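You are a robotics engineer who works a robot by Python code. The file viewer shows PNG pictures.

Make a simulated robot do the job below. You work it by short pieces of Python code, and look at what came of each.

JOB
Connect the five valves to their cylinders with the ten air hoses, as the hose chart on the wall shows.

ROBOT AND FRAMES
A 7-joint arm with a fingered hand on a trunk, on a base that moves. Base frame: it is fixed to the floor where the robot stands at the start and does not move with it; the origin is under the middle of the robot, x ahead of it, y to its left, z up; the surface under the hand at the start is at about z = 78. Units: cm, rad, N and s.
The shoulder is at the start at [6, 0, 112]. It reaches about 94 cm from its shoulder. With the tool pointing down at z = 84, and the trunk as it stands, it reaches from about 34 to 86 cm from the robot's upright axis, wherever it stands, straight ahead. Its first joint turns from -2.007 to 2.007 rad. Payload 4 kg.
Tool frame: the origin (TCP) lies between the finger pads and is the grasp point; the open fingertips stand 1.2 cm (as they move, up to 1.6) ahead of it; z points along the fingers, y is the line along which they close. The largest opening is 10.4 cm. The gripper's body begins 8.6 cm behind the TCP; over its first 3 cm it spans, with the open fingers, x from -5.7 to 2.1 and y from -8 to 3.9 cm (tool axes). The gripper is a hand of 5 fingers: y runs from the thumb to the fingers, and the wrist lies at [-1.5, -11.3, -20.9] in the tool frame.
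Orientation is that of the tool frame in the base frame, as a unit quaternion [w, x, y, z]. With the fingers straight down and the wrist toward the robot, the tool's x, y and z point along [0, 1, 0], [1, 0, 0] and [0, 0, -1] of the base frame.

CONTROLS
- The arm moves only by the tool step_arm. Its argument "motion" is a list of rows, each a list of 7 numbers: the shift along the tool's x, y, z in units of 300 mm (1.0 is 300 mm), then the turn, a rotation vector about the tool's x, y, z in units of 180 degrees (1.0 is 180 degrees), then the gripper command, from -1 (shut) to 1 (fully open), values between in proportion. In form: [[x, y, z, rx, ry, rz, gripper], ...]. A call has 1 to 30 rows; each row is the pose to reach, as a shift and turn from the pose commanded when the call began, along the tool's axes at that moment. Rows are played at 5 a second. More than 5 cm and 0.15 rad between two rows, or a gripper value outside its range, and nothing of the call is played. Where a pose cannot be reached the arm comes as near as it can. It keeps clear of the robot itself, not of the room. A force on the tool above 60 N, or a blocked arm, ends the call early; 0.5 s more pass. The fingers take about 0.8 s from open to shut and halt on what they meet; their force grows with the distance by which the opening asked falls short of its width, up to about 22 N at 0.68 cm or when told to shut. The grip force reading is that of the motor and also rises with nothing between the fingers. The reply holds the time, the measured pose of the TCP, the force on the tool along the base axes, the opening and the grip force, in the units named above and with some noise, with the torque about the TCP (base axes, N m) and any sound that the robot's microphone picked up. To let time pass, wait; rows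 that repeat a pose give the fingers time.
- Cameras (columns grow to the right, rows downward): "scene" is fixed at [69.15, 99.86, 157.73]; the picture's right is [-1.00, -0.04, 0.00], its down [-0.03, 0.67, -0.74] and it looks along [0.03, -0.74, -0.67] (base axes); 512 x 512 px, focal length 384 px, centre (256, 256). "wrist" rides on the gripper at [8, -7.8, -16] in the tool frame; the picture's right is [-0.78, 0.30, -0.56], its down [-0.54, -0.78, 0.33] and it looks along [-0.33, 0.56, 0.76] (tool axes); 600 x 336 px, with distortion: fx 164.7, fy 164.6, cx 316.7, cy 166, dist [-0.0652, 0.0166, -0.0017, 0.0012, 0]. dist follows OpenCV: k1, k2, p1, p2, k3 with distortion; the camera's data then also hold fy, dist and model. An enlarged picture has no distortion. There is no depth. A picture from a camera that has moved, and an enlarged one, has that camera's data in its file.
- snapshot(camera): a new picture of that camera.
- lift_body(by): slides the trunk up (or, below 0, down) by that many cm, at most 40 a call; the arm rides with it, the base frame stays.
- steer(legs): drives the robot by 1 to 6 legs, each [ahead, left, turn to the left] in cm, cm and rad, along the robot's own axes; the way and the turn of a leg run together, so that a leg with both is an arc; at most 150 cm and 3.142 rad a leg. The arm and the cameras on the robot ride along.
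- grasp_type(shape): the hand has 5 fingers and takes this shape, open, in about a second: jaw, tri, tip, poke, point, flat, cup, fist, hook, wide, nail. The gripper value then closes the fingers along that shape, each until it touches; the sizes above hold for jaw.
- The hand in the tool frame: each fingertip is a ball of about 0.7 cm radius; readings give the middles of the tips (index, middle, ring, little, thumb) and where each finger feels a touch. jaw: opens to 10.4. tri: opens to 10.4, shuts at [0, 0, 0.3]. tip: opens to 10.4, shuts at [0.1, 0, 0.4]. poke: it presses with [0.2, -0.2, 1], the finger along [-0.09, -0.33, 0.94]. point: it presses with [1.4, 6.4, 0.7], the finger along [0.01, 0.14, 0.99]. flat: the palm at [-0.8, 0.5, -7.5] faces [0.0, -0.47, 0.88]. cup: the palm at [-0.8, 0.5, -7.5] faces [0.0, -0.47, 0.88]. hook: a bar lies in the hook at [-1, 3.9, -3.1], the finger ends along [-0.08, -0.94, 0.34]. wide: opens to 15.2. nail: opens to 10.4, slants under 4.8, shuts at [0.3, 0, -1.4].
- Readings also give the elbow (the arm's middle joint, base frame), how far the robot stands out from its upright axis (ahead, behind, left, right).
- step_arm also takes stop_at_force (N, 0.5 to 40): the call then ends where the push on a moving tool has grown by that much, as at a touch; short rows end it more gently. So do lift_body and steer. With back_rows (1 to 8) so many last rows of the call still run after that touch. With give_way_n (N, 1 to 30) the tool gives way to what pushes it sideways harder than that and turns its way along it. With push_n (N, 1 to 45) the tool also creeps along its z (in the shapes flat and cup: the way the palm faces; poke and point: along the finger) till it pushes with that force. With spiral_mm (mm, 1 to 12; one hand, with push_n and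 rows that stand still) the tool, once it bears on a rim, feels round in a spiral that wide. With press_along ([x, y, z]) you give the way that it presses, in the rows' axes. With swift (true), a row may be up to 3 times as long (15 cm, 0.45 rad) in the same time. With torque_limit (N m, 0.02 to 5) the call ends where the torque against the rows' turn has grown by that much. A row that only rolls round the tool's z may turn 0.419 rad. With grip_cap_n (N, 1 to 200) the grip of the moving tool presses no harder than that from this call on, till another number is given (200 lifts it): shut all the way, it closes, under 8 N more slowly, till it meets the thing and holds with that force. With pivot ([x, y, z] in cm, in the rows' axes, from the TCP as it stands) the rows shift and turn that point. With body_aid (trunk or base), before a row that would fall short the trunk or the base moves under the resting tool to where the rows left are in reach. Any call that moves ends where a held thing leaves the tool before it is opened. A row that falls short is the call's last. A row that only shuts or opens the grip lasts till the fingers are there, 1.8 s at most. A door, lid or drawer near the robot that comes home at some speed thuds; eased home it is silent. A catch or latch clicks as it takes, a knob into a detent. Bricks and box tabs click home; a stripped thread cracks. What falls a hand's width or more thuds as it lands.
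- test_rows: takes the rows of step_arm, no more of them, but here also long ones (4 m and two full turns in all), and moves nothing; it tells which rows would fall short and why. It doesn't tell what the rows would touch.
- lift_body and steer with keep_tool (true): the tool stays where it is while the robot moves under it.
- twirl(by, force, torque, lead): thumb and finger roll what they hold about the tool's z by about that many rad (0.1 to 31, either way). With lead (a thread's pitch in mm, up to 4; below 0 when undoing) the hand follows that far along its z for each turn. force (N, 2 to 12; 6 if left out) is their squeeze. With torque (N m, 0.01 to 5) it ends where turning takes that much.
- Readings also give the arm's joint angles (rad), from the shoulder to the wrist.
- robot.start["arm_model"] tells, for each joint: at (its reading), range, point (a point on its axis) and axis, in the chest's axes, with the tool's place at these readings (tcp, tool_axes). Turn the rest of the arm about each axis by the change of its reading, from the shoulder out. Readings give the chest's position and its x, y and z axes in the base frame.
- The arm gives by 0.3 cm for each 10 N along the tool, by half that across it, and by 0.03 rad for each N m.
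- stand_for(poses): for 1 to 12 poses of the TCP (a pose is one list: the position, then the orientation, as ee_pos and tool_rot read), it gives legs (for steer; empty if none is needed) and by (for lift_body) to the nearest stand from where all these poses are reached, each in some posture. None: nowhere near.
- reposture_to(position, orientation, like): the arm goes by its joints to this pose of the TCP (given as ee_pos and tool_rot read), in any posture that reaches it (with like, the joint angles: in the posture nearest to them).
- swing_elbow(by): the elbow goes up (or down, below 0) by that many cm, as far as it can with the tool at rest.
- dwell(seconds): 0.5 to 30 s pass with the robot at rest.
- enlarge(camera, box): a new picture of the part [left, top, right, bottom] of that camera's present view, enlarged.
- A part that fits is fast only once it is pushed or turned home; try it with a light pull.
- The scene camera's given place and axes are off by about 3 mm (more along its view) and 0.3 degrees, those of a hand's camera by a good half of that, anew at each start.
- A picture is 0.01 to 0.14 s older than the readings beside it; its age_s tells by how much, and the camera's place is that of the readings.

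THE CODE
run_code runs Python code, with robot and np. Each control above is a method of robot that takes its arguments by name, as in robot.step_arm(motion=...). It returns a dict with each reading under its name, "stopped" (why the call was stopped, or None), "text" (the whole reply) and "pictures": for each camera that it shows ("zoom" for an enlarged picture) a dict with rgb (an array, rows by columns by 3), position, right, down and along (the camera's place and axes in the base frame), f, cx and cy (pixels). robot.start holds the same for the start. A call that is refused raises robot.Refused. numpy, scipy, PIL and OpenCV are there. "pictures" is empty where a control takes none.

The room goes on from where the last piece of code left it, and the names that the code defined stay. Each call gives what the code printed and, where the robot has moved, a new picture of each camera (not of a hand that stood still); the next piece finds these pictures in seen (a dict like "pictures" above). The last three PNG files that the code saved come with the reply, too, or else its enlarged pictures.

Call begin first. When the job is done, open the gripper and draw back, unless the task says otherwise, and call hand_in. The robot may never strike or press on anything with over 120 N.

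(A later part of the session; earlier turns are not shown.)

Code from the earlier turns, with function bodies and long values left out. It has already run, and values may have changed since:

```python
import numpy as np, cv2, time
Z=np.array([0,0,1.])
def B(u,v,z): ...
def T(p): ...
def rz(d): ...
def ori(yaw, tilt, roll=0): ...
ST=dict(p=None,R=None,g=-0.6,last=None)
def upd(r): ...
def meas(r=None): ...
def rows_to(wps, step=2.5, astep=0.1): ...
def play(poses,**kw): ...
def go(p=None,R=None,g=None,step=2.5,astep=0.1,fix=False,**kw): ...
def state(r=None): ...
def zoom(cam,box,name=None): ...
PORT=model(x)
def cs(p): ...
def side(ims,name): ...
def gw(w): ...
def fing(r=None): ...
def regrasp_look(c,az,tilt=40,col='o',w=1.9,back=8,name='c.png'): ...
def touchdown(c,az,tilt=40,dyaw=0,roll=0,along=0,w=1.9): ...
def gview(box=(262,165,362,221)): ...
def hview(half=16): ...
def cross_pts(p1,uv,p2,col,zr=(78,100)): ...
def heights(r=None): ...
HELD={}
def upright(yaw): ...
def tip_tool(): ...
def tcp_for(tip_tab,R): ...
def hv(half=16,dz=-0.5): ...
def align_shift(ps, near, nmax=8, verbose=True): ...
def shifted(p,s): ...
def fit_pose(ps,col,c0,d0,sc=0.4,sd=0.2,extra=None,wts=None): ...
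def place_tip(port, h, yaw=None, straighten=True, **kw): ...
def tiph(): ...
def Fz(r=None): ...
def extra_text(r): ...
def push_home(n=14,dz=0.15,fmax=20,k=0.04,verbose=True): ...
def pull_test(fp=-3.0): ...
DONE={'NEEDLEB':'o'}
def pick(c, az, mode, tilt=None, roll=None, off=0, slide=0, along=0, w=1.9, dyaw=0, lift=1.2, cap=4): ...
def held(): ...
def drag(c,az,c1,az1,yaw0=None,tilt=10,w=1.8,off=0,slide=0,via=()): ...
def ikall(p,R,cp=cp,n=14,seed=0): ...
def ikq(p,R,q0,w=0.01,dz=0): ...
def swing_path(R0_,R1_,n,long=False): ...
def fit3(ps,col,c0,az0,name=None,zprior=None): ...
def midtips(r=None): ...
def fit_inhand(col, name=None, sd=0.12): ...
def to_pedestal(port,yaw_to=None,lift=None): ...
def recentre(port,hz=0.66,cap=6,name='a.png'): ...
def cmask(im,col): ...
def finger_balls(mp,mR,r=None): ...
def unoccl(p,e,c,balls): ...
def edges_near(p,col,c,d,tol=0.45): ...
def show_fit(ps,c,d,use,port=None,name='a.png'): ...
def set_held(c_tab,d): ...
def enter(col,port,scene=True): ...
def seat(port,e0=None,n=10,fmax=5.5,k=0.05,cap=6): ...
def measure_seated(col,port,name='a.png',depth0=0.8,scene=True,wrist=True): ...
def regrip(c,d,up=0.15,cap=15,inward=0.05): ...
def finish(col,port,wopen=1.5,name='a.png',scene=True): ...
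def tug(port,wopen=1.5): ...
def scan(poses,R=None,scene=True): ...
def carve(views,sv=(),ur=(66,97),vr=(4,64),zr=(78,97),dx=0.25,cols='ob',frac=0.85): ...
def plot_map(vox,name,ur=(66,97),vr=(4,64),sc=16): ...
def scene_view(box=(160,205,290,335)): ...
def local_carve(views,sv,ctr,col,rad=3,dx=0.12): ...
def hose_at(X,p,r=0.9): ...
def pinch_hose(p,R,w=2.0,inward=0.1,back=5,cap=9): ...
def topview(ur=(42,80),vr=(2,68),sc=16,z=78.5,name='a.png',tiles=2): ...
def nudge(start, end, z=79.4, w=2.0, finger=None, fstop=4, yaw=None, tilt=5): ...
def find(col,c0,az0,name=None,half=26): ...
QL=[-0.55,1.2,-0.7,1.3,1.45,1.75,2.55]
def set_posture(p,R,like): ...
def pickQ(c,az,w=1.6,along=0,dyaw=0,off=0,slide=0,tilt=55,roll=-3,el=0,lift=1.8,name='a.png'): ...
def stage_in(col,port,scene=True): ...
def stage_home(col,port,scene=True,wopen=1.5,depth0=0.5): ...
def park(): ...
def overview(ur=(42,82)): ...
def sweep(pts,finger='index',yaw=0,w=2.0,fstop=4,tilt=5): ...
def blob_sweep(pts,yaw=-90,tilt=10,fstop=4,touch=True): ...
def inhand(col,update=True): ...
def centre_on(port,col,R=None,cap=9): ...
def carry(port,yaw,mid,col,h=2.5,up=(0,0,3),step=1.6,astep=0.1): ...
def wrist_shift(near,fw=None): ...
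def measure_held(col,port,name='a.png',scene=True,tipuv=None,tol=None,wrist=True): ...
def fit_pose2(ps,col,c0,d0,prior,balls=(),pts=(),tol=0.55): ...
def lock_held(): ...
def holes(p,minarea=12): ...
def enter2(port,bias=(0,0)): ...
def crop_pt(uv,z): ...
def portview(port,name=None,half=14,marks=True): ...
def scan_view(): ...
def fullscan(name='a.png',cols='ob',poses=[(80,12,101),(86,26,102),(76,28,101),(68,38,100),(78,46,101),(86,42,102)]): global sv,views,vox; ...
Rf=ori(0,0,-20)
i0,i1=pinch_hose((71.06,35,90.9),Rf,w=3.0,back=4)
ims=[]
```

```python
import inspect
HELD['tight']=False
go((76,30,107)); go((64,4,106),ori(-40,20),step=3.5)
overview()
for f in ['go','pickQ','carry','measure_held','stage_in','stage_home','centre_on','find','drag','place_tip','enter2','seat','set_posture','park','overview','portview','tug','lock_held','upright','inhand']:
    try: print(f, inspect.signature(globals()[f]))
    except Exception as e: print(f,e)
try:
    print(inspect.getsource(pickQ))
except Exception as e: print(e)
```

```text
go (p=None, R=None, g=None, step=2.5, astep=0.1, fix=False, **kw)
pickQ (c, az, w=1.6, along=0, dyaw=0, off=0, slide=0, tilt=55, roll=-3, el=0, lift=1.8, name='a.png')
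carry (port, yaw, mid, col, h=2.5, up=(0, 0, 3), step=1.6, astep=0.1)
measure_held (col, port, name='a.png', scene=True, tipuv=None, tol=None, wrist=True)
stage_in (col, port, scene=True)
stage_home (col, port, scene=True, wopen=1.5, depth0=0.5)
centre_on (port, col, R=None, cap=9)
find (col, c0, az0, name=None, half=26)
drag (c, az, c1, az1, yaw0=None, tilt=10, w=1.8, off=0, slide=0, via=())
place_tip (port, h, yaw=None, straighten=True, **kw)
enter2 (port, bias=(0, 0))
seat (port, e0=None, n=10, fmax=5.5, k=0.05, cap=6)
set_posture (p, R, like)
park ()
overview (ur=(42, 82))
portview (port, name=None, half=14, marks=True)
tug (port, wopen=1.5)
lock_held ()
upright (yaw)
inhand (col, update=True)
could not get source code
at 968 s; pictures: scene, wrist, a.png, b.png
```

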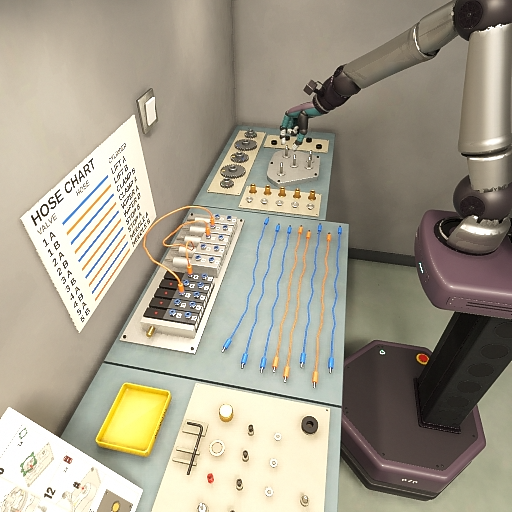

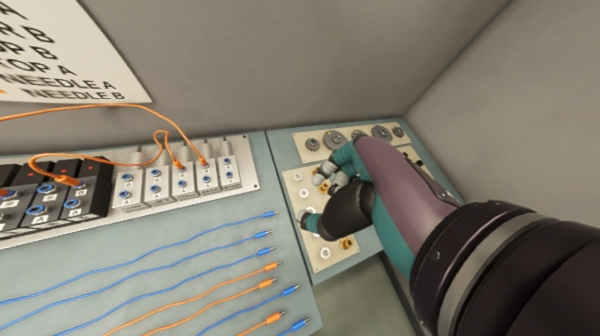

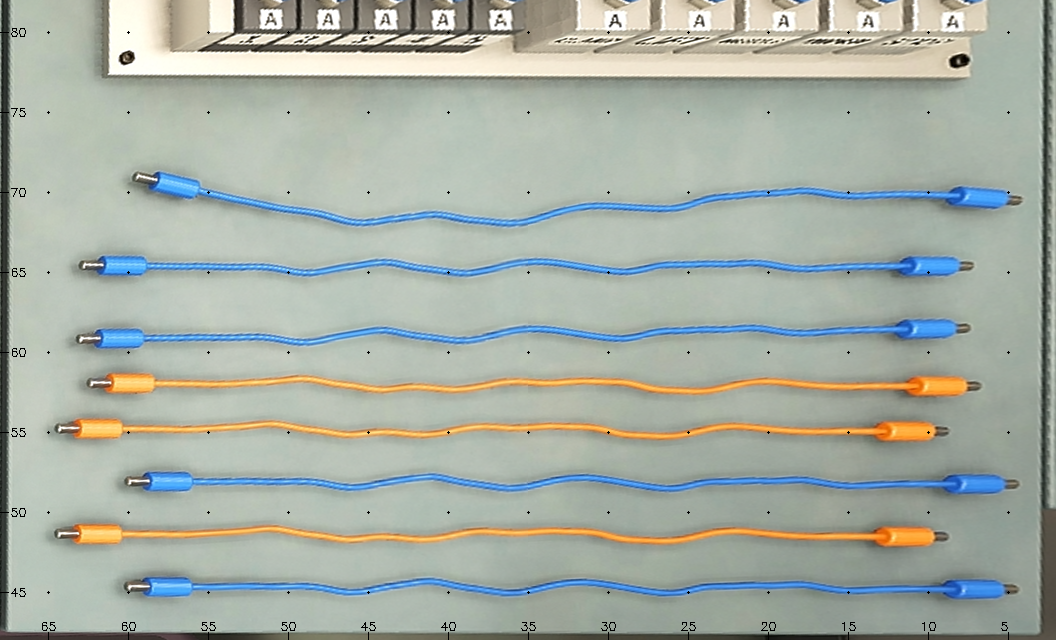

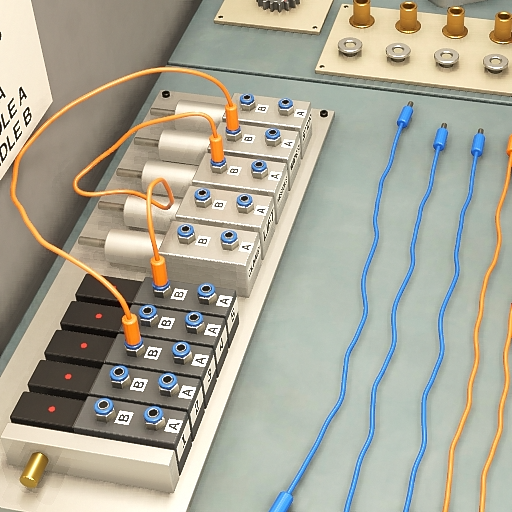

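```python
import dis, sys, types
print(sys.version)
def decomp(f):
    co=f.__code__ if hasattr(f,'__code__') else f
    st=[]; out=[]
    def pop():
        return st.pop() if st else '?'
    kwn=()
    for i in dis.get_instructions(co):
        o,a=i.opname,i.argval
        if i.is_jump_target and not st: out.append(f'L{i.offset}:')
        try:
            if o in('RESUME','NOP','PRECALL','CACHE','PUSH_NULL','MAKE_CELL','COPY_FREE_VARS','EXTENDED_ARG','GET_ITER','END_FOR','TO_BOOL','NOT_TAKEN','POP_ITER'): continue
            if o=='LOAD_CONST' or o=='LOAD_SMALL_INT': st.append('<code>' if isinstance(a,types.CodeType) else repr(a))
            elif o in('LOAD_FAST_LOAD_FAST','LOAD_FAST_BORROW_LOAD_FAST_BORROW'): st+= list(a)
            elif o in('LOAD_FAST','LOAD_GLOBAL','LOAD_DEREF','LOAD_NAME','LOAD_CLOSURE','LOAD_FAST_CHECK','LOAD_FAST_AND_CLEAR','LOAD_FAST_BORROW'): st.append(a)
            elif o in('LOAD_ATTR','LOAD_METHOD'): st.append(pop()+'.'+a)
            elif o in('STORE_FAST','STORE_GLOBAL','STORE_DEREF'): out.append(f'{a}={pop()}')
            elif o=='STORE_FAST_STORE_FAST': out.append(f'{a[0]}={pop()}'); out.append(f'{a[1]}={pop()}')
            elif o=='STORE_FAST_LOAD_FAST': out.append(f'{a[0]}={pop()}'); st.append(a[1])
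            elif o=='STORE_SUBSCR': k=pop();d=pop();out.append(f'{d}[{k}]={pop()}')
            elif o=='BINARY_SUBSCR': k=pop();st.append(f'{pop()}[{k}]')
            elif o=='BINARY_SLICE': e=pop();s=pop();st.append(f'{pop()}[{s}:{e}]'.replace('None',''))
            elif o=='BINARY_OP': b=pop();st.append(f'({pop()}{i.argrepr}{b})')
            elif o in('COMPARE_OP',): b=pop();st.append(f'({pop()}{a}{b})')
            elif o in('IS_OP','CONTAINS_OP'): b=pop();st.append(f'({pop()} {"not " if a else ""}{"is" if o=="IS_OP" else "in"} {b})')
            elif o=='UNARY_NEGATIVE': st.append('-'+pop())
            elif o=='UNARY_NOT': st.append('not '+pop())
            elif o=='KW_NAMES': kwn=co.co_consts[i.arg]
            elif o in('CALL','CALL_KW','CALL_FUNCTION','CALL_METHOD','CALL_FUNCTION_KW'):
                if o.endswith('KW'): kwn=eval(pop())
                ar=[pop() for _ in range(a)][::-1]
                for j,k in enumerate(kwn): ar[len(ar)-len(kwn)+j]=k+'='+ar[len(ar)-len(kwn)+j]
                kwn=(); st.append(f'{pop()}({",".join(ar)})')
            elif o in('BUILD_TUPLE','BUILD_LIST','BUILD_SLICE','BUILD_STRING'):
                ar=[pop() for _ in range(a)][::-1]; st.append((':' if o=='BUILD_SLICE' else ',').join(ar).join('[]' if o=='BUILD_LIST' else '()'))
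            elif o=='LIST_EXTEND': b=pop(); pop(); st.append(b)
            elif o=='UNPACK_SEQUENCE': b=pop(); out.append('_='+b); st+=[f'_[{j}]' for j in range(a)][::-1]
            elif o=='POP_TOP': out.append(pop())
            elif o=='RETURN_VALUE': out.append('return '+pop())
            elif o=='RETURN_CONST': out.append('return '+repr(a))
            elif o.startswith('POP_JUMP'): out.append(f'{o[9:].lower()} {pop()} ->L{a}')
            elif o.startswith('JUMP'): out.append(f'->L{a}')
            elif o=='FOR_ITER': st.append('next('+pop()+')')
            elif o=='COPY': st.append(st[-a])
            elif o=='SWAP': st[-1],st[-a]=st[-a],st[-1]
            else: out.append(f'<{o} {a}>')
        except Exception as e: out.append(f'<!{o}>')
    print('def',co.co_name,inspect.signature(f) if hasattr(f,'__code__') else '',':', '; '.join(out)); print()
for f in ['go','ori','pickQ','carry','measure_held','stage_in','stage_home','centre_on','find','place_tip','enter2','seat','tug','lock_held','upright','inhand','held','park']:
    decomp(globals()[f])
print(HELD, DONE, QL)
```

```text
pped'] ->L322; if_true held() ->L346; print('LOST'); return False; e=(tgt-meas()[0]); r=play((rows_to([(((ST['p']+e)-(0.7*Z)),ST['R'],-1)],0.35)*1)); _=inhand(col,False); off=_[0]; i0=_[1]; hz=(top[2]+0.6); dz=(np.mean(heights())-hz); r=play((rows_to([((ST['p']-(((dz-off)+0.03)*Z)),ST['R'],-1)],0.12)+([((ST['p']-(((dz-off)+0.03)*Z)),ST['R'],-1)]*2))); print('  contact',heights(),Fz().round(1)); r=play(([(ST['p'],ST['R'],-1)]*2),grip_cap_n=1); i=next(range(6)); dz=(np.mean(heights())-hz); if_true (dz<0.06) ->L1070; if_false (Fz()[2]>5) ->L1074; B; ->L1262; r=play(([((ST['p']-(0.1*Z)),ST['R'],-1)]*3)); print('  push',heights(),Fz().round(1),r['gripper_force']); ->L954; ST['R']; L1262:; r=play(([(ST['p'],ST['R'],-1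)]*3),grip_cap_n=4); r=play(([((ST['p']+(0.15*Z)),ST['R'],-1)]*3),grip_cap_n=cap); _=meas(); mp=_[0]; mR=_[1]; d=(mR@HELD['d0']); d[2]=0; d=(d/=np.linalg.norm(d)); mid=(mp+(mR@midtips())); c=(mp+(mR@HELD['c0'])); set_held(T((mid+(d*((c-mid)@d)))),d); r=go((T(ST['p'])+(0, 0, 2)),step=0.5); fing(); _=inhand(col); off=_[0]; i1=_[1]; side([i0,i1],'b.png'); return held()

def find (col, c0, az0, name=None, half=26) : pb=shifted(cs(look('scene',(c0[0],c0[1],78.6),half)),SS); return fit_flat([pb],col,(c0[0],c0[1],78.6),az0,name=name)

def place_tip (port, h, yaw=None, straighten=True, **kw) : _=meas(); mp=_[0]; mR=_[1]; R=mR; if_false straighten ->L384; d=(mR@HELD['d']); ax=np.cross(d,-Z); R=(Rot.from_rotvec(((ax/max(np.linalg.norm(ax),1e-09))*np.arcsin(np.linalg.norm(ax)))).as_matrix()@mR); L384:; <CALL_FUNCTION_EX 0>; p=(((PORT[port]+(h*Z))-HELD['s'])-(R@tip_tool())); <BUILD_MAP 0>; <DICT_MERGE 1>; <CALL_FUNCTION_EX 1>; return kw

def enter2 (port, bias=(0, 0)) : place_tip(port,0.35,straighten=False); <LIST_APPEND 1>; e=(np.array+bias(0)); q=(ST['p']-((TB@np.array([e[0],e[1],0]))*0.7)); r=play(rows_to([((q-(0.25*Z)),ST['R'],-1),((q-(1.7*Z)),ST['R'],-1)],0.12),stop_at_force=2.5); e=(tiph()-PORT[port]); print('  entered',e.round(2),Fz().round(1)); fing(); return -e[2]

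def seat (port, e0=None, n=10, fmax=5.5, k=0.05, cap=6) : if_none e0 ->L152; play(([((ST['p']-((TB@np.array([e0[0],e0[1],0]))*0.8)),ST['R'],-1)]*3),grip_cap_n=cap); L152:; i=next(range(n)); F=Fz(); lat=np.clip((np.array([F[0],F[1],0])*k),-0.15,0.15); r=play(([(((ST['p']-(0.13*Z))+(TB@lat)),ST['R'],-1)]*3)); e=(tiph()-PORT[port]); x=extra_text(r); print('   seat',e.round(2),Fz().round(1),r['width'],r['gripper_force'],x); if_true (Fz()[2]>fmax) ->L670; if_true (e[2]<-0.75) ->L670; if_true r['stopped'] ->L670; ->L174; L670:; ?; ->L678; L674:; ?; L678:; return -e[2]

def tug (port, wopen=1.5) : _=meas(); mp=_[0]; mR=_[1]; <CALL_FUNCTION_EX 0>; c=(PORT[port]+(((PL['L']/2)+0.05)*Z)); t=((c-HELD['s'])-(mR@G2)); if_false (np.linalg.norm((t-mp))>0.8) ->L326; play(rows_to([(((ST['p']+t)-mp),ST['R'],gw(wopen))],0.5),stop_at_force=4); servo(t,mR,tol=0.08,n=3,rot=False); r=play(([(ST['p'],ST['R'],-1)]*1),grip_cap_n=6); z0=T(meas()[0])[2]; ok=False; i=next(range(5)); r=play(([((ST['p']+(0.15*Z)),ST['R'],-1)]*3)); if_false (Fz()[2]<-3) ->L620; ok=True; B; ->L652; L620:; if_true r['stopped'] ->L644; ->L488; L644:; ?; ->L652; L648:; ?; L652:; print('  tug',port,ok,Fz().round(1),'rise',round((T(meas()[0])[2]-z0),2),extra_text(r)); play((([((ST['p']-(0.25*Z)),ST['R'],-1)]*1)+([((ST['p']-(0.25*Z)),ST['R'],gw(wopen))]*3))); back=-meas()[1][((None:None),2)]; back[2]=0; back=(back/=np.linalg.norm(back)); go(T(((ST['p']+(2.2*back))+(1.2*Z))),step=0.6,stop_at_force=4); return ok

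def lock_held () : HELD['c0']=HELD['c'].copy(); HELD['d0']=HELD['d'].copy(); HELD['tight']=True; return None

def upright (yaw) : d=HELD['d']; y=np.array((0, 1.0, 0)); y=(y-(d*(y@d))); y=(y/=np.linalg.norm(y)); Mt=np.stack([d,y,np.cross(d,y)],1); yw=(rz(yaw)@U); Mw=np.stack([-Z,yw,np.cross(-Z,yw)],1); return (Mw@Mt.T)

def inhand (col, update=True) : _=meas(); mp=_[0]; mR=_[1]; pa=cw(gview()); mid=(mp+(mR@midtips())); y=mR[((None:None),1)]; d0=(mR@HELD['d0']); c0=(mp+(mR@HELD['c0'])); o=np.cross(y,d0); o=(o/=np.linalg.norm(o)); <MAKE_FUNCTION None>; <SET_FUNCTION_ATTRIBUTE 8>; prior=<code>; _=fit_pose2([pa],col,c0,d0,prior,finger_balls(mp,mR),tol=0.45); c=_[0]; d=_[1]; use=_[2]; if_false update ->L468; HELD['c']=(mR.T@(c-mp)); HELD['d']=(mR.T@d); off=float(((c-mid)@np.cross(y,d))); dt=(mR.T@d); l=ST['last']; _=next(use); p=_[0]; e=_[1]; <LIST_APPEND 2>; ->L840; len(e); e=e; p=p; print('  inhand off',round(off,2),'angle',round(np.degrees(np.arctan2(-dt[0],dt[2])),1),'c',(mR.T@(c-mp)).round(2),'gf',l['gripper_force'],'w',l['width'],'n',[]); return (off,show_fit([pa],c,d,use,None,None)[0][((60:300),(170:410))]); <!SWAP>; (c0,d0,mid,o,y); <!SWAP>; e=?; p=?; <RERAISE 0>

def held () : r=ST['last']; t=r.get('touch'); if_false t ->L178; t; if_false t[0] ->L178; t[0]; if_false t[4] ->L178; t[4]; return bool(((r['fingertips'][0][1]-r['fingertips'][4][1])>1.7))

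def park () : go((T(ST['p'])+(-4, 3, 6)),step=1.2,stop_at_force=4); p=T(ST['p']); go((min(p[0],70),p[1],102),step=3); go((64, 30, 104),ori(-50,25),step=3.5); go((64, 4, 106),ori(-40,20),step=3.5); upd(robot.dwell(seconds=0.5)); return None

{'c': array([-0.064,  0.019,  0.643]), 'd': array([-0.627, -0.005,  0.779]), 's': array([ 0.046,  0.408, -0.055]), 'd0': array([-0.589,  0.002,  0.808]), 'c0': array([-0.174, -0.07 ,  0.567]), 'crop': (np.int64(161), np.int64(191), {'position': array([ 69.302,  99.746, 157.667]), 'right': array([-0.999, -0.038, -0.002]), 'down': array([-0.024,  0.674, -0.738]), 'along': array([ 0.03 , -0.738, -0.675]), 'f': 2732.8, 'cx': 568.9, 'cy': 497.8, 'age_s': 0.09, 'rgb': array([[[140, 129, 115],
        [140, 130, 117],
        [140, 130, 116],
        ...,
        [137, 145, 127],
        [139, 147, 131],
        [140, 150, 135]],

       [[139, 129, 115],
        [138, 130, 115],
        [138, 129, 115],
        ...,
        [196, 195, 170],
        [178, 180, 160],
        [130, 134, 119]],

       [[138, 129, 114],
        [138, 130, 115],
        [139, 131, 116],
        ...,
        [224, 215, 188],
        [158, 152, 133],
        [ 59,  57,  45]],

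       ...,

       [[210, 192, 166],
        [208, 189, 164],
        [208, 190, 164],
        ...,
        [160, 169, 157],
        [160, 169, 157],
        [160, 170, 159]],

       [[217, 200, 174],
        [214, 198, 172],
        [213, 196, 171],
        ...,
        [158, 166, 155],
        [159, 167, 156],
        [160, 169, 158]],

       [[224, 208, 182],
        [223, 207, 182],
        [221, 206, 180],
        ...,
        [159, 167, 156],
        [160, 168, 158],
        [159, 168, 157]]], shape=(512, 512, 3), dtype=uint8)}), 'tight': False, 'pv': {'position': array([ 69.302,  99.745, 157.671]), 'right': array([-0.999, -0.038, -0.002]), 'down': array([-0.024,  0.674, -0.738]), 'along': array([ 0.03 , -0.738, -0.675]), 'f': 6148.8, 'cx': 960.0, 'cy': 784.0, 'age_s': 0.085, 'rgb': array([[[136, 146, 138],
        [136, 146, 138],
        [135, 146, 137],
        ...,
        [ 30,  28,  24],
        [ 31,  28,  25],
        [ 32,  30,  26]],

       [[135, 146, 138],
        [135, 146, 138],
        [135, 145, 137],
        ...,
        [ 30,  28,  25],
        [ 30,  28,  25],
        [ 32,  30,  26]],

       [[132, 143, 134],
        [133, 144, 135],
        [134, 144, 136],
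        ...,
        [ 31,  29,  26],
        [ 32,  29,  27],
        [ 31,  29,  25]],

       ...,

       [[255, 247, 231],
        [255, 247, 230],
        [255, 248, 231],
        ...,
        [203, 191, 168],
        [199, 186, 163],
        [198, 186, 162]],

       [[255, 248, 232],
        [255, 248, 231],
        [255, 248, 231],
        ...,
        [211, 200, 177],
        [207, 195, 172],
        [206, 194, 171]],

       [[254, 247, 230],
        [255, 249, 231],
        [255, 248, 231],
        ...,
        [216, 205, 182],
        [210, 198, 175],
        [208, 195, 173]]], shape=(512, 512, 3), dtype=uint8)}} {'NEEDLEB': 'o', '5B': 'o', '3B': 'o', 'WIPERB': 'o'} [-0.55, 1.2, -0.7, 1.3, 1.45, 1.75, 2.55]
at 968 s; pictures: none, as the robot has not moved
```

```python
for f in ['go','ori','pickQ','carry','measure_held']:
    decomp(globals()[f])
```

```text
def go (p=None, R=None, g=None, step=2.5, astep=0.1, fix=False, **kw) : if_not_none p ->L26; ->L40; <CALL_FUNCTION_EX 0>; p=p; if_not_none R ->L64; ->L66; R=R; if_not_none g ->L90; ->L92; g=g; <BUILD_MAP 0>; <DICT_MERGE 1>; <CALL_FUNCTION_EX 1>; r=kw; if_false fix ->L234; if_true r['stopped'] ->L234; sync(r); r=play(([(p,R,g)]*2)); return r

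def ori (yaw, tilt, roll=0) : return (((rz(yaw)@R0)@rx(roll))@ry(tilt))

def pickQ (c, az, w=1.6, along=0, dyaw=0, off=0, slide=0, tilt=55, roll=-3, el=0, lift=1.8, name='a.png') : Rg=ori(((az+90)+dyaw),-tilt,roll); d=dirv(np.radians(az),np.radians(el)); y=Rg[((None:None),1)].copy(); y[2]=0; y=(y/=np.linalg.norm(y)); <CALL_FUNCTION_EX 0>; pg=(((c-(Rg@G))+(along*d))+(off*y)); r=go((T(pg)+(0, 0, 4.5)),Rg,gw(w),step=2); if_false r['stopped'] ->L412; return False; r=go((T(pg)+(0, 0, 1.6)),step=0.8,stop_at_force=4); if_false r['stopped'] ->L544; print('blocked above plug',Fz()); fing(); return False; e=servo((pg+(1.6*Z)),Rg,n=2,tol=0.08); if_false slide ->L730; go((T(ST['p'])-(0, 0, 0.9)),step=0.2,stop_at_force=2); go(T((ST['p']+(slide*y))),step=0.25,stop_at_force=4); r=go((T(ST['p'])-(0, 0, 2.2)),step=0.12,stop_at_force=2); print(' down',e.round(2),heights(),Fz().round(1),r.get('touch')); r=play(([(ST['p'],ST['R'],-1)]*1),grip_cap_n=2); r=upd(robot.dwell(seconds=0.5)); print(' shut',heights(),Fz().round(1),r['width']); i=next(range(7)); r=play(([((ST['p']-(0.1*Z)),ST['R'],-1)]*3)); if_true (Fz()[2]>5) ->L1310; ->L1182; B; ->L1318; L1314:; ?; L1318:; print(' pressed',(i+1),heights(),Fz().round(1)); fing(); ims=[gview()['rgb'][((60:300),(170:410))]]; r=play(([(ST['p'],ST['R'],-1)]*3),grip_cap_n=4); _=meas(); mp=_[0]; mR=_[1]; mid=(mp+(mR@midtips())); <CALL_FUNCTION_EX 0>; cc=((d+(B*((c-mid)@d)))-(0.17*Z)); yy=mR[((None:None),1)].copy(); yy[2]=0; yy=(yy/=np.linalg.norm(yy)); dd=(d-((0.5*yy)*(d@yy))); set_held(T(cc),(dd/np.linalg.norm(dd))); r=go((T(ST['p'])+[0,0,lift]),step=0.3); fing(); _=meas(); mp=_[0]; mR=_[1]; ims.append(draw_plug(cw(gview()),(mp+(mR@HELD['c'])),(mR@HELD['d']))[((60:300),(170:410))]); if_false name ->L2220; side(ims,name); l=ST['last']; print(' spread',round((l['fingertips'][0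][1]-l['fingertips'][4][1]),2)); return held()

def carry (port, yaw, mid, col, h=2.5, up=(0, 0, 3), step=1.6, astep=0.1) : R1=upright(yaw); p0=ST['p'].copy(); R0_=ST['R']; a=(p0+(TB@np.array(up,float))); <CALL_FUNCTION_EX 0>; m=mid; poses=rows_to([(a,R0_,-1)],1.0); _=swing_path(R0_,R1,2); _=_[0]; ang=_[1]; tw=_[2]; n=int(np.ceil(max((np.hypot(ang,tw)/astep),(np.linalg.norm((m-a))/step)))); _=swing_path(R0_,R1,n); Rs=_[0]; _[1]; _=_[2]; _=next(enumerate(Rs)); i=_[0]; R=_[1]; poses.append(((a+(((m-a)*(i+1))/n)),R,-1)); ->L484; B; r=play(poses); fing(); if_true r['stopped'] ->L664; if_true held() ->L688; L664:; print('LOST'); return False; L688:; _=inhand(col); off=_[0]; im=_[1]; <CALL_FUNCTION_EX 0>; p1=tcp_for((PORT[port]+[0,0,h]),R1); m2=(m+((p1-m)*0.35)); m2[2]=max(p1[2],m[2]); r=play(rows_to([(m2,R1,-1),(p1,R1,-1)],1.4)); state(); fing(); if_false held() ->L992; held(); return not r['stopped']

def measure_held (col, port, name='a.png', scene=True, tipuv=None, tol=None, wrist=True) : _=meas(); mp=_[0]; mR=_[1]; near=PORT[port]; dh=HELD['d0']; ch=HELD['c0']; tight=HELD.get('tight',False); pa=cw(gview()); sw=wrist_shift(near); if_false wrist ->L230; ->L232; ps=[]; mp=(mp+sw); pts=[]; if_false scene ->L510; pb=cs(look('scene',(T((mp+(mR@ch)))-(0, 0, 1.5)),36)); ss=align_shift([pb],near); ps.append(shifted(pb,ss)); if_none tipuv ->L510; _=HELD['crop']; x0=_[0]; y0=_[1]; p=_[2]; pts=[(p,((((tipuv[0]-600)/2)+x0),((tipuv[1]/2)+y0)))]; mid=(mp+(mR@midtips())); y=mR[((None:None),1)]; d0=(mR@dh); c0=(mp+(mR@ch)); o=np.cross(y,d0); o=(o/=np.linalg.norm(o)); if_false tight ->L710; ->L712; k=1; <MAKE_FUNCTION None>; <SET_FUNCTION_ATTRIBUTE 8>; prior=<code>; if_true tol ->L814; tol; if_false tight ->L812; ->L814; _=ps(col,c0,d0,prior,finger_balls(mp,mR),pts,0.25,tol=0.5); c=_[0]; d=_[1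]; use=_[2]; HELD['c']=(mR.T@(c-mp)); HELD['d']=(mR.T@d); HELD['s']=sw; tip=T((c+(d*((PL['L']/2)+PL['tip'])))); _=next(use); p=_[0]; e=_[1]; <LIST_APPEND 2>; ->L1328; len(e); e=e; p=p; print('  tip-port',(tip-near).round(2),'lean',np.degrees(T(d)[:2]).round(1),'c',HELD['c'].round(2),'d',HELD['d'].round(3),'off',round(float(((c-mid)@o)),2),'n',[]); show_fit(ps,c,d,use,port,name); return ((tip-near),d); (c0,d0,k,mid,o,y); e=[shifted(pa,sw)]; p=0.5; <RERAISE 0>
at 968 s; pictures: none, as the robot has not moved
```

```python
for f in ['stage_in','stage_home','centre_on','set_posture','overview']:
    decomp(globals()[f])
```

```text
def stage_in (col, port, scene=True) : dep=enter(col,port,scene); if_true held() ->L80; print('LOST'); return False; L80:; _=measure_held(col,port,None,scene); e=_[0]; d=_[1]; <CALL_FUNCTION_EX 0>; if_false (e[:2]>0.08) ->L196; if_false (e[2]>-0.3) ->L196; ->L198; dep=np.hypot(e,None); _=measure_held(col,port,'b.png',scene); e=_[0]; d=_[1]; if_false (-e[2]>0.38) ->L288; (-e[2]>0.38); return held()

def stage_home (col, port, scene=True, wopen=1.5, depth0=0.5) : if_false held() ->L246; r=play(([((ST['p']+(min((0.05*Fz()[2]),0.3)*Z)),ST['R'],-1)]*2)); r=play(([(ST['p'],ST['R'],gw(wopen))]*3)); L246:; _=measure_seated(col,port,'a.png',depth0=depth0,scene=scene); c=_[0]; d=_[1]; if_true regrip(c,d) ->L328; print('regrip failed'); return False; L328:; log=push_home(n=18,fmax=19); <MAKE_FUNCTION None>; snapd=<code>(log()); if_true snapd ->L422; print('NO SNAP'); return False; push_home(n=1,fmax=14); r=play(([((ST['p']+(min((0.055*Fz()[2]),0.7)*Z)),ST['R'],-1)]*2),grip_cap_n=8); r=play(([(ST['p'],ST['R'],gw(wopen))]*3)); ok=tug(port,wopen); _=measure_seated(col,port,'c.png',depth0=1.15,scene=scene); c=_[0]; d=_[1]; dep=(PORT[port][2]-T((c+(d*((PL['L']/2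)+PL['tip']))))[2]); if_false (dep>1.0) ->L838; DONE[port]=col; print('RESULT',port,'snap',snapd,'tug',ok,'depth',round(dep,2)); return (dep>1.0)

def centre_on (port, col, R=None, cap=9) : if_not_none R ->L26; ->L28; R=R; top=PORT[port]; p0=ST['p'].copy(); <CALL_FUNCTION_EX 0>; tgt=((top+(1.7999999999999998*Z))-(R@HELD['c'])); a=p0.copy(); a[2]=tgt[2]; r=play(rows_to([(a,ST['R'],-1),(tgt,R,-1)],1.5,0.08)); if_true r['stopped'] ->L322; if_true held() ->L346; print('LOST'); return False; e=(tgt-meas()[0]); r=play((rows_to([(((ST['p']+e)-(0.7*Z)),ST['R'],-1)],0.35)*1)); _=inhand(col,False); off=_[0]; i0=_[1]; hz=(top[2]+0.6); dz=(np.mean(heights())-hz); r=play((rows_to([((ST['p']-(((dz-off)+0.03)*Z)),ST['R'],-1)],0.12)+([((ST['p']-(((dz-off)+0.03)*Z)),ST['R'],-1)]*2))); print('  contact',heights(),Fz().round(1)); r=play(([(ST['p'],ST['R'],-1)]*2),grip_cap_n=1); i=next(range(6)); dz=(np.mean(heights())-hz); if_true (dz<0.06) ->L1070; if_false (Fz()[2]>5) ->L1074; B; ->L1262; r=play(([((ST['p']-(0.1*Z)),ST['R'],-1)]*3)); print('  push',heights(),Fz().round(1),r['gripper_force']); ->L954; ST['R']; L1262:; r=play(([(ST['p'],ST['R'],-1)]*3),grip_cap_n=4); r=play(([((ST['p']+(0.15*Z)),ST['R'],-1)]*3),grip_cap_n=cap); _=meas(); mp=_[0]; mR=_[1]; d=(mR@HELD['d0']); d[2]=0; d=(d/=np.linalg.norm(d)); mid=(mp+(mR@midtips())); c=(mp+(mR@HELD['c0'])); set_held(T((mid+(d*((c-mid)@d)))),d); r=go((T(ST['p'])+(0, 0, 2)),step=0.5); fing(); _=inhand(col); off=_[0]; i1=_[1]; side([i0,i1],'b.png'); return held()

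def set_posture (p, R, like) : r=repost(p,R,like=like); <CALL_FUNCTION_EX 0>; ST['p']=p; ST['R']=R; return None

def overview (ur=(42, 82)) : topview(ur=ur); Image.fromarray(zoom('scene',(140, 185, 300, 345))['rgb']).save('b.png'); return None
at 968 s; pictures: none, as the robot has not moved
```

```python
HELD['tight']=False
c,az=find('o',(58.1,59.8),90); print(c,az)
go((64,45,100),ori(-10,10),step=3.5); set_posture((60,58,95),ori(az+90,-55,-3),QL)
state()
ok=pickQ(c,az); print(ok)
off,im=inhand('o')
```

```text
plug [58.03 59.95 78.6 ] az 90.0 el 0 res 0.44
[58.031 59.948 78.6  ] 89.97528245010946
t 975.1 tcp [60.02 58.03 95.12] F [-0.3  0.1  1.3] M [ 0.   -0.01  0.  ] w 3.35 gf 0.0 q [-0.48  1.02 -0.49  1.37  1.15  1.86  2.52] elb [ 45.  46. 130.] chest [ 12.7  32.5 111.7]
STOPPED: stopped in row 16: the force on the tool changed by as much as was asked; the commanded pose now lies on the row's line, as far along as the tool got
 down [-0.04  0.05  0.04] [78.77, 78.85] [0.2 0.1 1.4] [None, None, None, None, [0.33, -2.02, 1.19]]
 shut [78.75, 78.8] [-0.   0.   0.2] 0.73
 pressed 2 [78.69, 78.85] [-0.9 -0.3  5.9]
  w 0.81 gf 1.9 idx [0.17, 1.04, 0.36] thb [-0.12, -1.33, 0.28] touch [[0.21, 0.89, 0.84], None, None, None, [0.07, -1.09, 0.68]]
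  w 0.71 gf 3.3 idx [0.1, 1.0, 0.51] thb [0.08, -1.27, 0.29] touch [[0.19, 0.54, 0.48], None, None, None, [0.25, -0.73, 0.43]]
 spread 2.27
True
  inhand off 0.35 angle 33.9 c [0.57 0.01 0.33] gf 3.3 w 0.71 n [136]
at 989 s; pictures: scene, wrist, a.png
```

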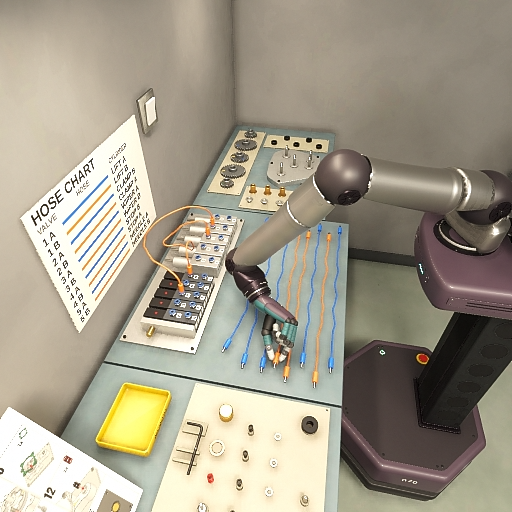

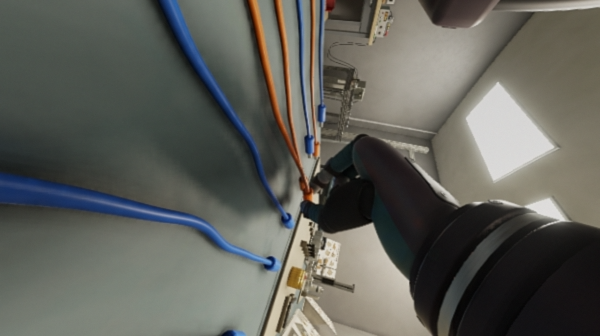

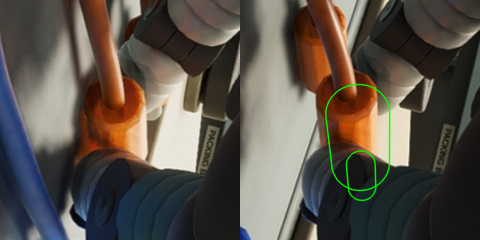

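```python
go(T(ST['p'])+(0,0,3.5),step=0.6); fing()
off,im=inhand('o'); side([im],'a.png')
print(HELD['c0'],HELD['c'],HELD['d0'],HELD['d'])
for y in (150,140,130):
    R=ori(y,-55,-3); tgt=B(*(PORT['1A']+(0,0,1.8)))-R@HELD['c']
    print(y, T(tgt+R@np.array([8,-7.8,-16])).round(1), T(tgt+R@np.array([-1.5,-11.3,-20.9])).round(1))
```

```text
w 0.82 gf 2.9 idx [0.22, 0.83, 0.49] thb [0.02, -1.36, 0.3] touch [[0.26, 0.34, 0.51], None, None, None, [0.21, -0.74, 0.34]]
  inhand off 0.13 angle 37.3 c [ 0.41 -0.12  0.23] gf 2.9 w 0.82 n [128]
[ 0.119 -0.154  0.482] [ 0.414 -0.119  0.227] [-0.576 -0.001  0.818] [-0.606 -0.016  0.795]
150 [78.7 35.2 88.7] [82.9 34.4 99.1]
140 [75.3 35.8 88.7] [79.4 34.3 99.1]
130 [72.2 37.  88.7] [75.9 34.8 99.1]
at 991 s; pictures: scene, wrist, a.png
```

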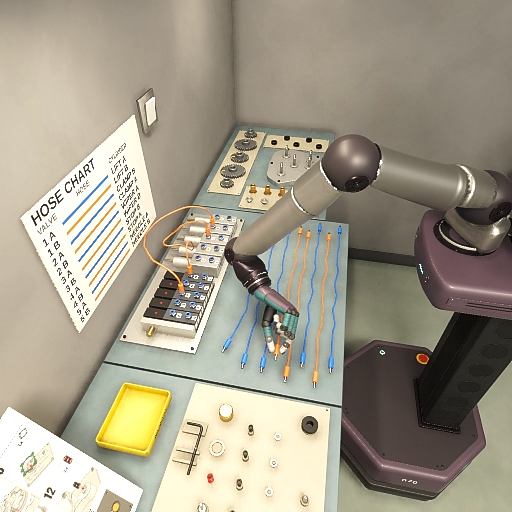

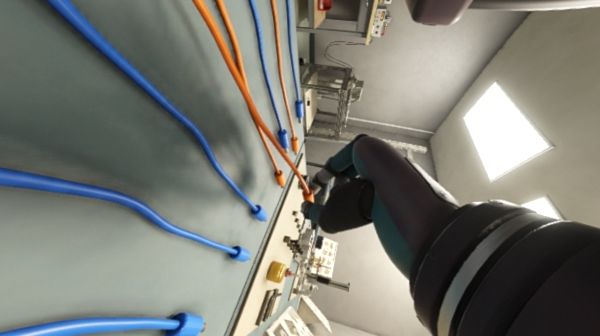

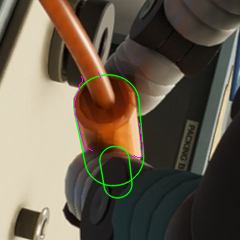

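```python
HELD['c']=HELD['c0'].copy()
ok=carry('4B',-75,(72,48,87),'o',h=3.2,up=(0,-1,2)); print(ok)
if ok: measure_held('o','4B')
```

```text
w 0.73 gf 2.7 idx [0.09, 0.97, 0.45] thb [0.02, -1.36, 0.3] touch [[0.19, 0.56, 0.55], None, None, None, [0.19, -0.74, 0.43]]
  inhand off 0.1 angle 34.3 c [ 0.3  -0.06  0.2 ] gf 2.7 w 0.73 n [121]
t 999.3 tcp [84.09 43.7  89.63] F [ 1.2 -0.4  0.9] M [ 0.03 -0.04 -0.02] w 0.73 gf 3.4 q [-1.    1.36 -1.13  1.43  0.57  0.39  1.77] elb [ 37.  61. 119.] chest [ 12.7  32.6 111.7]
  w 0.73 gf 3.4 idx [0.09, 0.97, 0.45] thb [0.02, -1.36, 0.3] touch [[0.23, 0.58, 0.5], None, None, None, [0.19, -0.67, 0.46]]
True
  align 6 [-0.24  0.24  0.09] res 0.006
  align 6 [-0.01  0.01  0.05] res 0.006
  tip-port [0.01 0.07 2.78] lean [3.7 0.8] c [ 0.41 -0.11  0.57] d [-0.553 -0.013  0.833] off 0.4 n [121, 79]
at 999 s; pictures: scene, wrist, a.png
```

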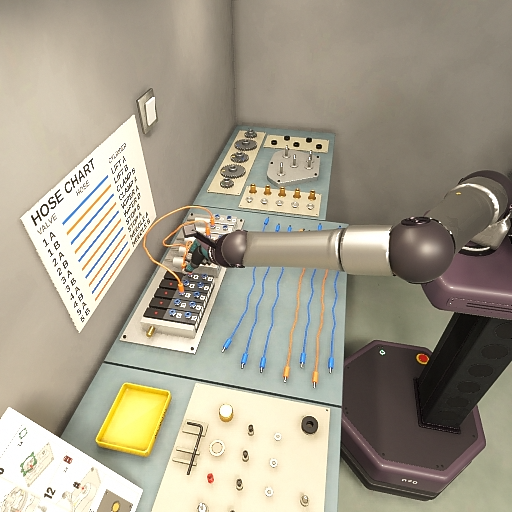

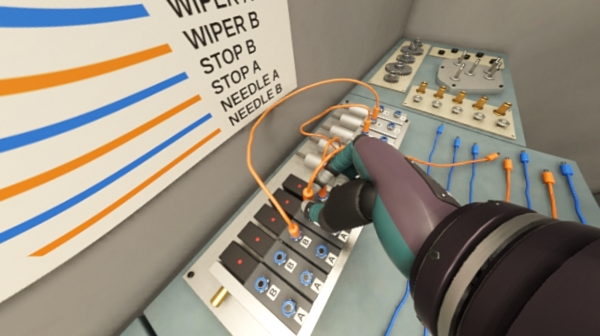

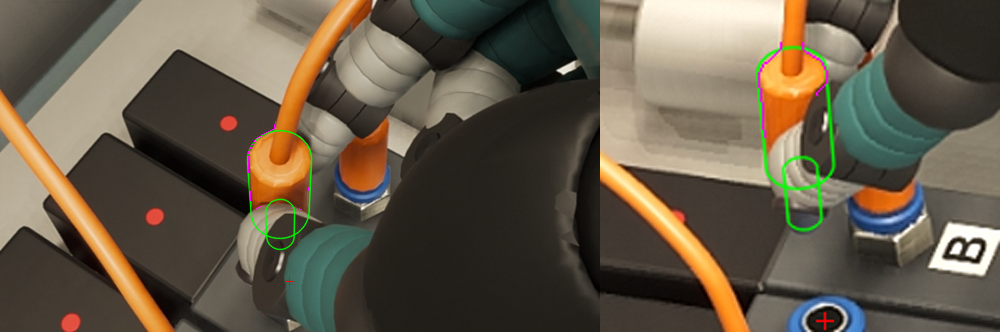

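```python
for f in ['enter','tcp_for','regrip','push_home','measure_seated']:
    decomp(globals()[f])
def turn_over(port,dyaw,h):
    mp,mR=meas(); R=rz(dyaw)@mR
    p=B(*(PORT[port]+h*Z))-HELD['s']-R@tip_tool()
    r=play(rows_to([(p,R,-1)],0.6,0.06),stop_at_force=4); fing(); return r
turn_over('4B',-13,1.6)
measure_held('o','4B')
```

```text
def enter (col, port, scene=True) : place_tip(port,0.7); _=measure_held(col,port,scene=scene); e=_[0]; d=_[1]; <CALL_FUNCTION_EX 0>; if_false (e[:2]>0.22) ->L150; place_tip(port,0.6); _=measure_held(col,port,scene=scene); e=_[0]; d=_[1]; place_tip(port,0.35,straighten=False); e=(tiph()-PORT[port]); r=play(rows_to([(((ST['p']-((TB@np.array([e[0],e[1],0]))*0.7))-(0.25*Z)),ST['R'],-1),(((ST['p']-((TB@np.array([e[0],e[1],0]))*0.7))-(1.7*Z)),ST['R'],-1)],0.12),stop_at_force=2.5); e=(tiph()-PORT[port]); print('  entered',e.round(2),Fz().round(1)); fing(); return -e[2]

def tcp_for (tip_tab, R) : <CALL_FUNCTION_EX 0>; return B((tip_tab-(R@tip_tool())))

def regrip (c, d, up=0.15, cap=15, inward=0.05) : _=meas(); mp=_[0]; mR=_[1]; o=np.cross(mR[((None:None),1)],-Z); o=(o/=np.linalg.norm(o)); t=(((c-(up*d))-HELD['s'])+(inward*o)); e=servo((t-(mR@G2)),mR,tol=0.07,n=4,rot=False); r=play(([(ST['p'],ST['R'],-1)]*1),grip_cap_n=5); F1=Fz().round(1); fing(); r=play(([(ST['p'],ST['R'],-1)]*3),grip_cap_n=cap); print('  regrip',e.round(2),F1,Fz().round(1)); fing(); return held()

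def push_home (n=14, dz=0.15, fmax=20, k=0.04, verbose=True) : z0=T(meas()[0])[2]; log=[]; i=next(range(n)); F=Fz(); lat=np.clip((np.array([F[0],F[1],0])*k),-0.15,0.15); r=play(([(((ST['p']-(dz*Z))+(TB@lat)),ST['R'],-1)]*3)); _=meas(); mp=_[0]; mR=_[1]; tips=T((mp+(mR@((np.array(r['fingertips'][0])+np.array(r['fingertips'][4]))/2)))); x=extra_text(r); log.append((tips[2],Fz()[2],x)); if_false verbose ->L762; print('  ',T(mp).round(2),'tips',tips.round(2),'F',Fz().round(1),r['width'],r['gripper_force'],x); L762:; if_true (Fz()[2]>fmax) ->L836; if_true r['stopped'] ->L836; if_true x ->L836; ->L78; L836:; ?; return log; L842:; ?; return log

def measure_seated (col, port, name='a.png', depth0=0.8, scene=True, wrist=True) : near=PORT[port]; ps=[]; sw=np.zeros(3); _=meas(); mp=_[0]; mR=_[1]; if_false wrist ->L330; fw=snap('wrist'); pa=cw(look('wrist',(near+(0, 0, 1.5)),28,full=fw)); pw=cw(look('wrist',near,62,full=fw)); pw2=cw(zoom('wrist',(170, 150, 420, 290))); sw=align_shift([pw,pw2],near,nmax=10); ps=[shifted(pa,sw)]; HELD['s']=sw; L330:; if_false scene ->L474; pb=cs(look('scene',(near+(0, 0, 1.0)),36)); ss=align_shift([pb],near); ps.append(shifted(pb,ss)); L474:; <CALL_FUNCTION_EX 0>; c0=(near+((((PL['L']/2)+PL['tip'])-depth0)*Z)); <MAKE_FUNCTION None>; <SET_FUNCTION_ATTRIBUTE 8>; prior=<code>; _=fit_pose2(ps,col,c0,-Z,prior,finger_balls((mp+sw),mR)); c=_[0]; d=_[1]; use=_[2]; tip=T((c+(d*((PL['L']/2)+PL['tip'])))); _=next(use); p=_[0]; e=_[1]; <LIST_APPEND 2>; ->L884; len(e); e=e; p=p; print('  ',port,'tip-port',(tip-near).round(2),'lean',np.degrees(T(d)[:2]).round(1),'n',[]); show_fit(ps,c,d,use,None,name); return (c,d); B; <!SWAP>; e=(c0,near); p=?; <RERAISE 0>

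  w 0.73 gf 3.4 idx [0.09, 0.97, 0.45] thb [0.02, -1.36, 0.3] touch [[0.23, 0.55, 0.43], None, None, None, [0.19, -0.66, 0.47]]
  align 6 [ 0.04  0.27 -0.02] res 0.003
  align 6 [-0.02  0.03  0.07] res 0.007
  tip-port [-0.01 -0.13  1.46] lean [3.1 0.2] c [ 0.22 -0.06  0.26] d [-0.56  -0.017  0.828] off 0.07 n [110, 47]
at 1001 s; pictures: scene, wrist, a.png
```

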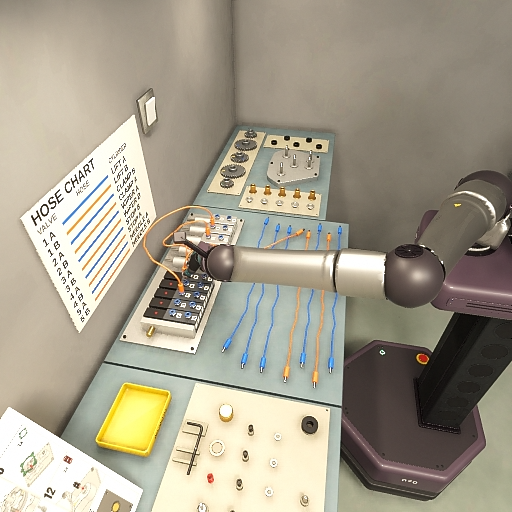

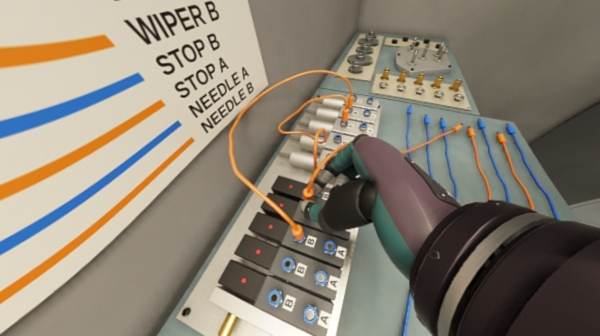

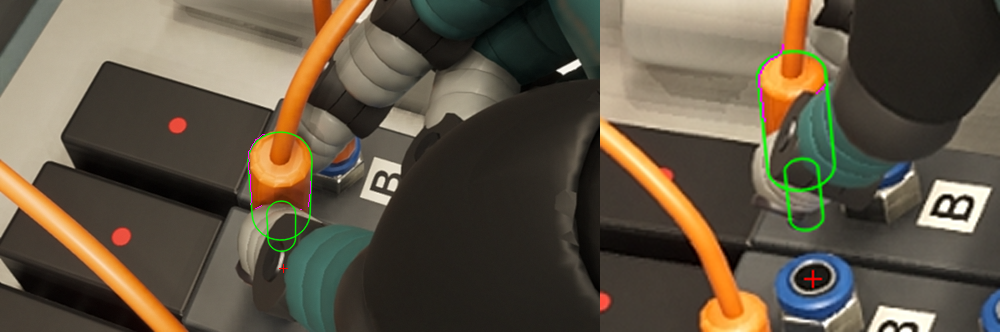

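```python
ok=stage_in('o','4B'); print(ok)
```

```text
align 6 [-0.08  0.32  0.08] res 0.006
  align 5 [ 0.   -0.    0.03] res 0.006
  tip-port [-0.08 -0.    0.75] lean [0.7 0.1] c [ 0.25 -0.07  0.37] d [-0.551 -0.018  0.834] off 0.16 n [112, 35]
STOPPED: stopped in row 9: the force on the tool changed by as much as was asked; the commanded pose now lies on the row's line, as far along as the tool got
  entered [-0.26 -0.01 -0.11] [ 0.2  0.3 -0.7]
  w 0.72 gf 2.6 idx [0.09, 0.97, 0.45] thb [-0.08, -1.22, 0.31] touch [[0.26, 0.59, 0.37], None, None, None, [0.07, -0.69, 0.39]]
  align 6 [-0.04  0.19  0.03] res 0.004
  align 6 [ 0.01 -0.01  0.02] res 0.006
  tip-port [-0.01 -0.14 -0.11] lean [2.  0.1] c [ 0.41 -0.06  0.41] d [-0.533 -0.017  0.846] off 0.35 n [129, 54]
   seat [ 0.07 -0.19 -0.27] [-0.3 -0.3  2.1] 0.59 5.7 []
   seat [ 0.05 -0.07 -0.36] [-0.8  0.   3. ] 0.58 5.8 []
   seat [ 0.02 -0.04 -0.4 ] [-0.7 -0.4  3.3] 0.58 5.6 []
   seat [ 0.07 -0.08 -0.59] [-0.2 -0.6  3.3] 0.58 6.4 []
   seat [ 0.08 -0.09 -0.62] [-0.6  0.4  4. ] 0.58 6.1 []
   seat [ 0.02 -0.1  -0.8 ] [-0.5 -0.3  4.8] 0.7 5.8 []
  align 6 [-0.1   0.21  0.01] res 0.005
  align 6 [ 0.01 -0.02  0.01] res 0.005
  tip-port [-0.01 -0.09 -0.57] lean [ 2.4 -0.2] c [ 0.56 -0.06  0.21] d [-0.528 -0.013  0.849] off 0.34 n [152, 85]
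True
at 1010 s; pictures: scene, wrist, a.png, b.png
```

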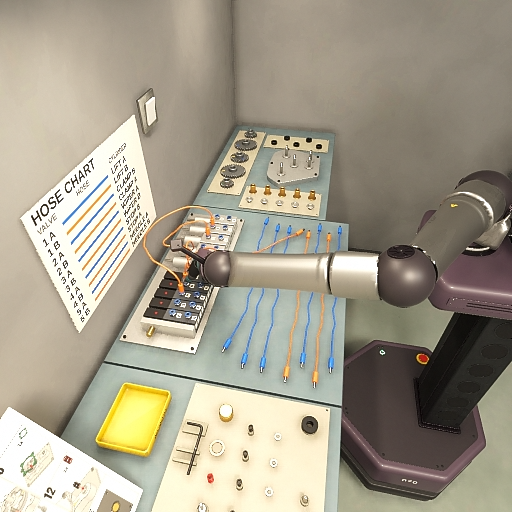

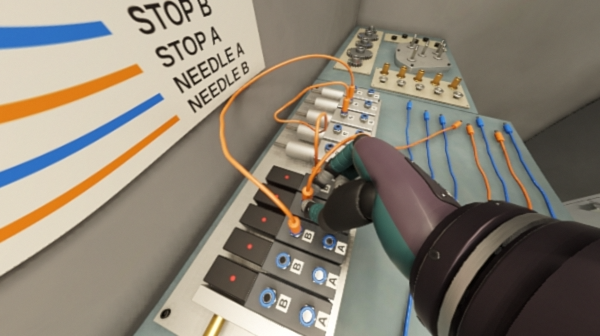

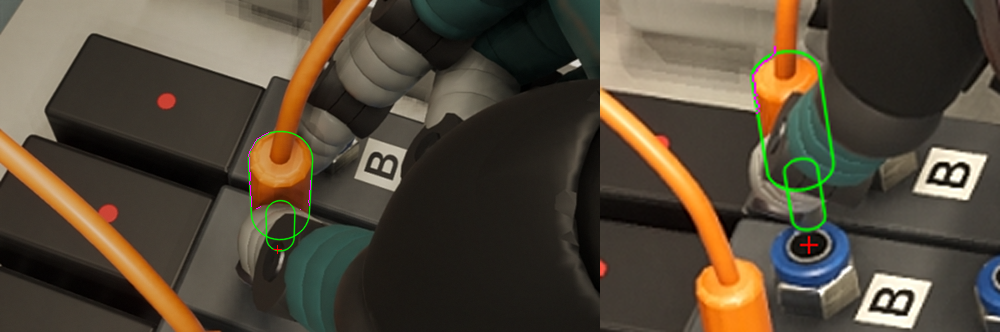

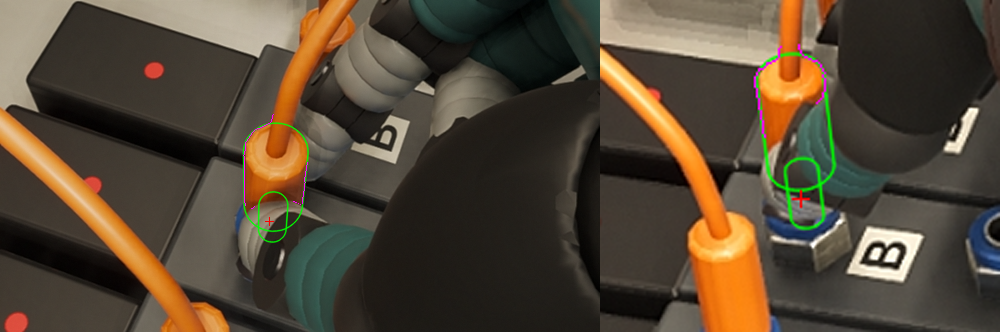

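```python
ok=stage_home('o','4B',wopen=1.4); print(ok)
```

```text
align 5 [-0.05  0.28 -0.05] res 0.005
  align 7 [ 0.06 -0.11 -0.1 ] res 0.009
   4B tip-port [ 0.   -0.01 -0.49] lean [2.5 0.2] n [236, 90]
  w 0.45 gf 5.2 idx [0.1, 1.08, 0.5] thb [0.05, -1.31, 0.35] touch [[0.05, 0.46, 0.54], None, None, None, [0.07, -0.71, 0.45]]
  regrip [-0.05 -0.06 -0.08] [-0.3 -0.2  0.1] [-0.3  0.6  0.1]
  w 0.22 gf 14.9 idx [0.27, 0.85, 0.5] thb [-0.25, -1.1, 0.29] touch [[0.15, 0.53, 0.38], None, None, None, [-0.22, -0.63, 0.35]]
   [84.46 43.94 86.82] tips [84.67 44.07 86.56] F [-0.7  2.6  3.6] 0.15 15.0 []
   [84.27 43.97 86.82] tips [84.48 44.1  86.56] F [-0.8  0.9  4.5] 0.15 15.1 []
   [84.4  44.04 86.65] tips [84.61 44.17 86.4 ] F [-0.5  1.2  6.4] 0.15 15.3 []
   [84.45 44.07 86.51] tips [84.66 44.2  86.26] F [-0.4  0.8  7.6] 0.15 15.2 []
   [84.29 44.03 86.58] tips [84.5  44.16 86.33] F [-0.2  1.2  9.1] 0.15 14.7 []
   [84.33 43.99 86.48] tips [84.54 44.12 86.23] F [-0.4  1.1 10.4] 0.15 14.7 []
   [84.31 44.07 86.34] tips [84.42 44.18 86.04] F [ 0.2  0.6 11.3] 0.25 14.9 []
   [84.45 43.94 86.18] tips [84.51 44.08 85.84] F [ 0.4 -0.3  9.9] 0.26 15.1 ['heard: snap']
   [84.44 43.96 86.16] tips [84.51 44.1  85.82] F [ 1.6 -0.5 12.1] 0.25 15.1 []
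  tug 4B True [ 0.5  1.2 -3.7] rise 0.22 []
  align 5 [-0.06  0.11  0.  ] res 0.005
  align 6 [ 0.04 -0.08 -0.06] res 0.006
   4B tip-port [-0.01  0.04 -1.24] lean [-0.1  3.3] n [245, 171]
RESULT 4B snap True tug True depth 1.24
True
at 1036 s; pictures: scene, wrist, a.png, c.png
```

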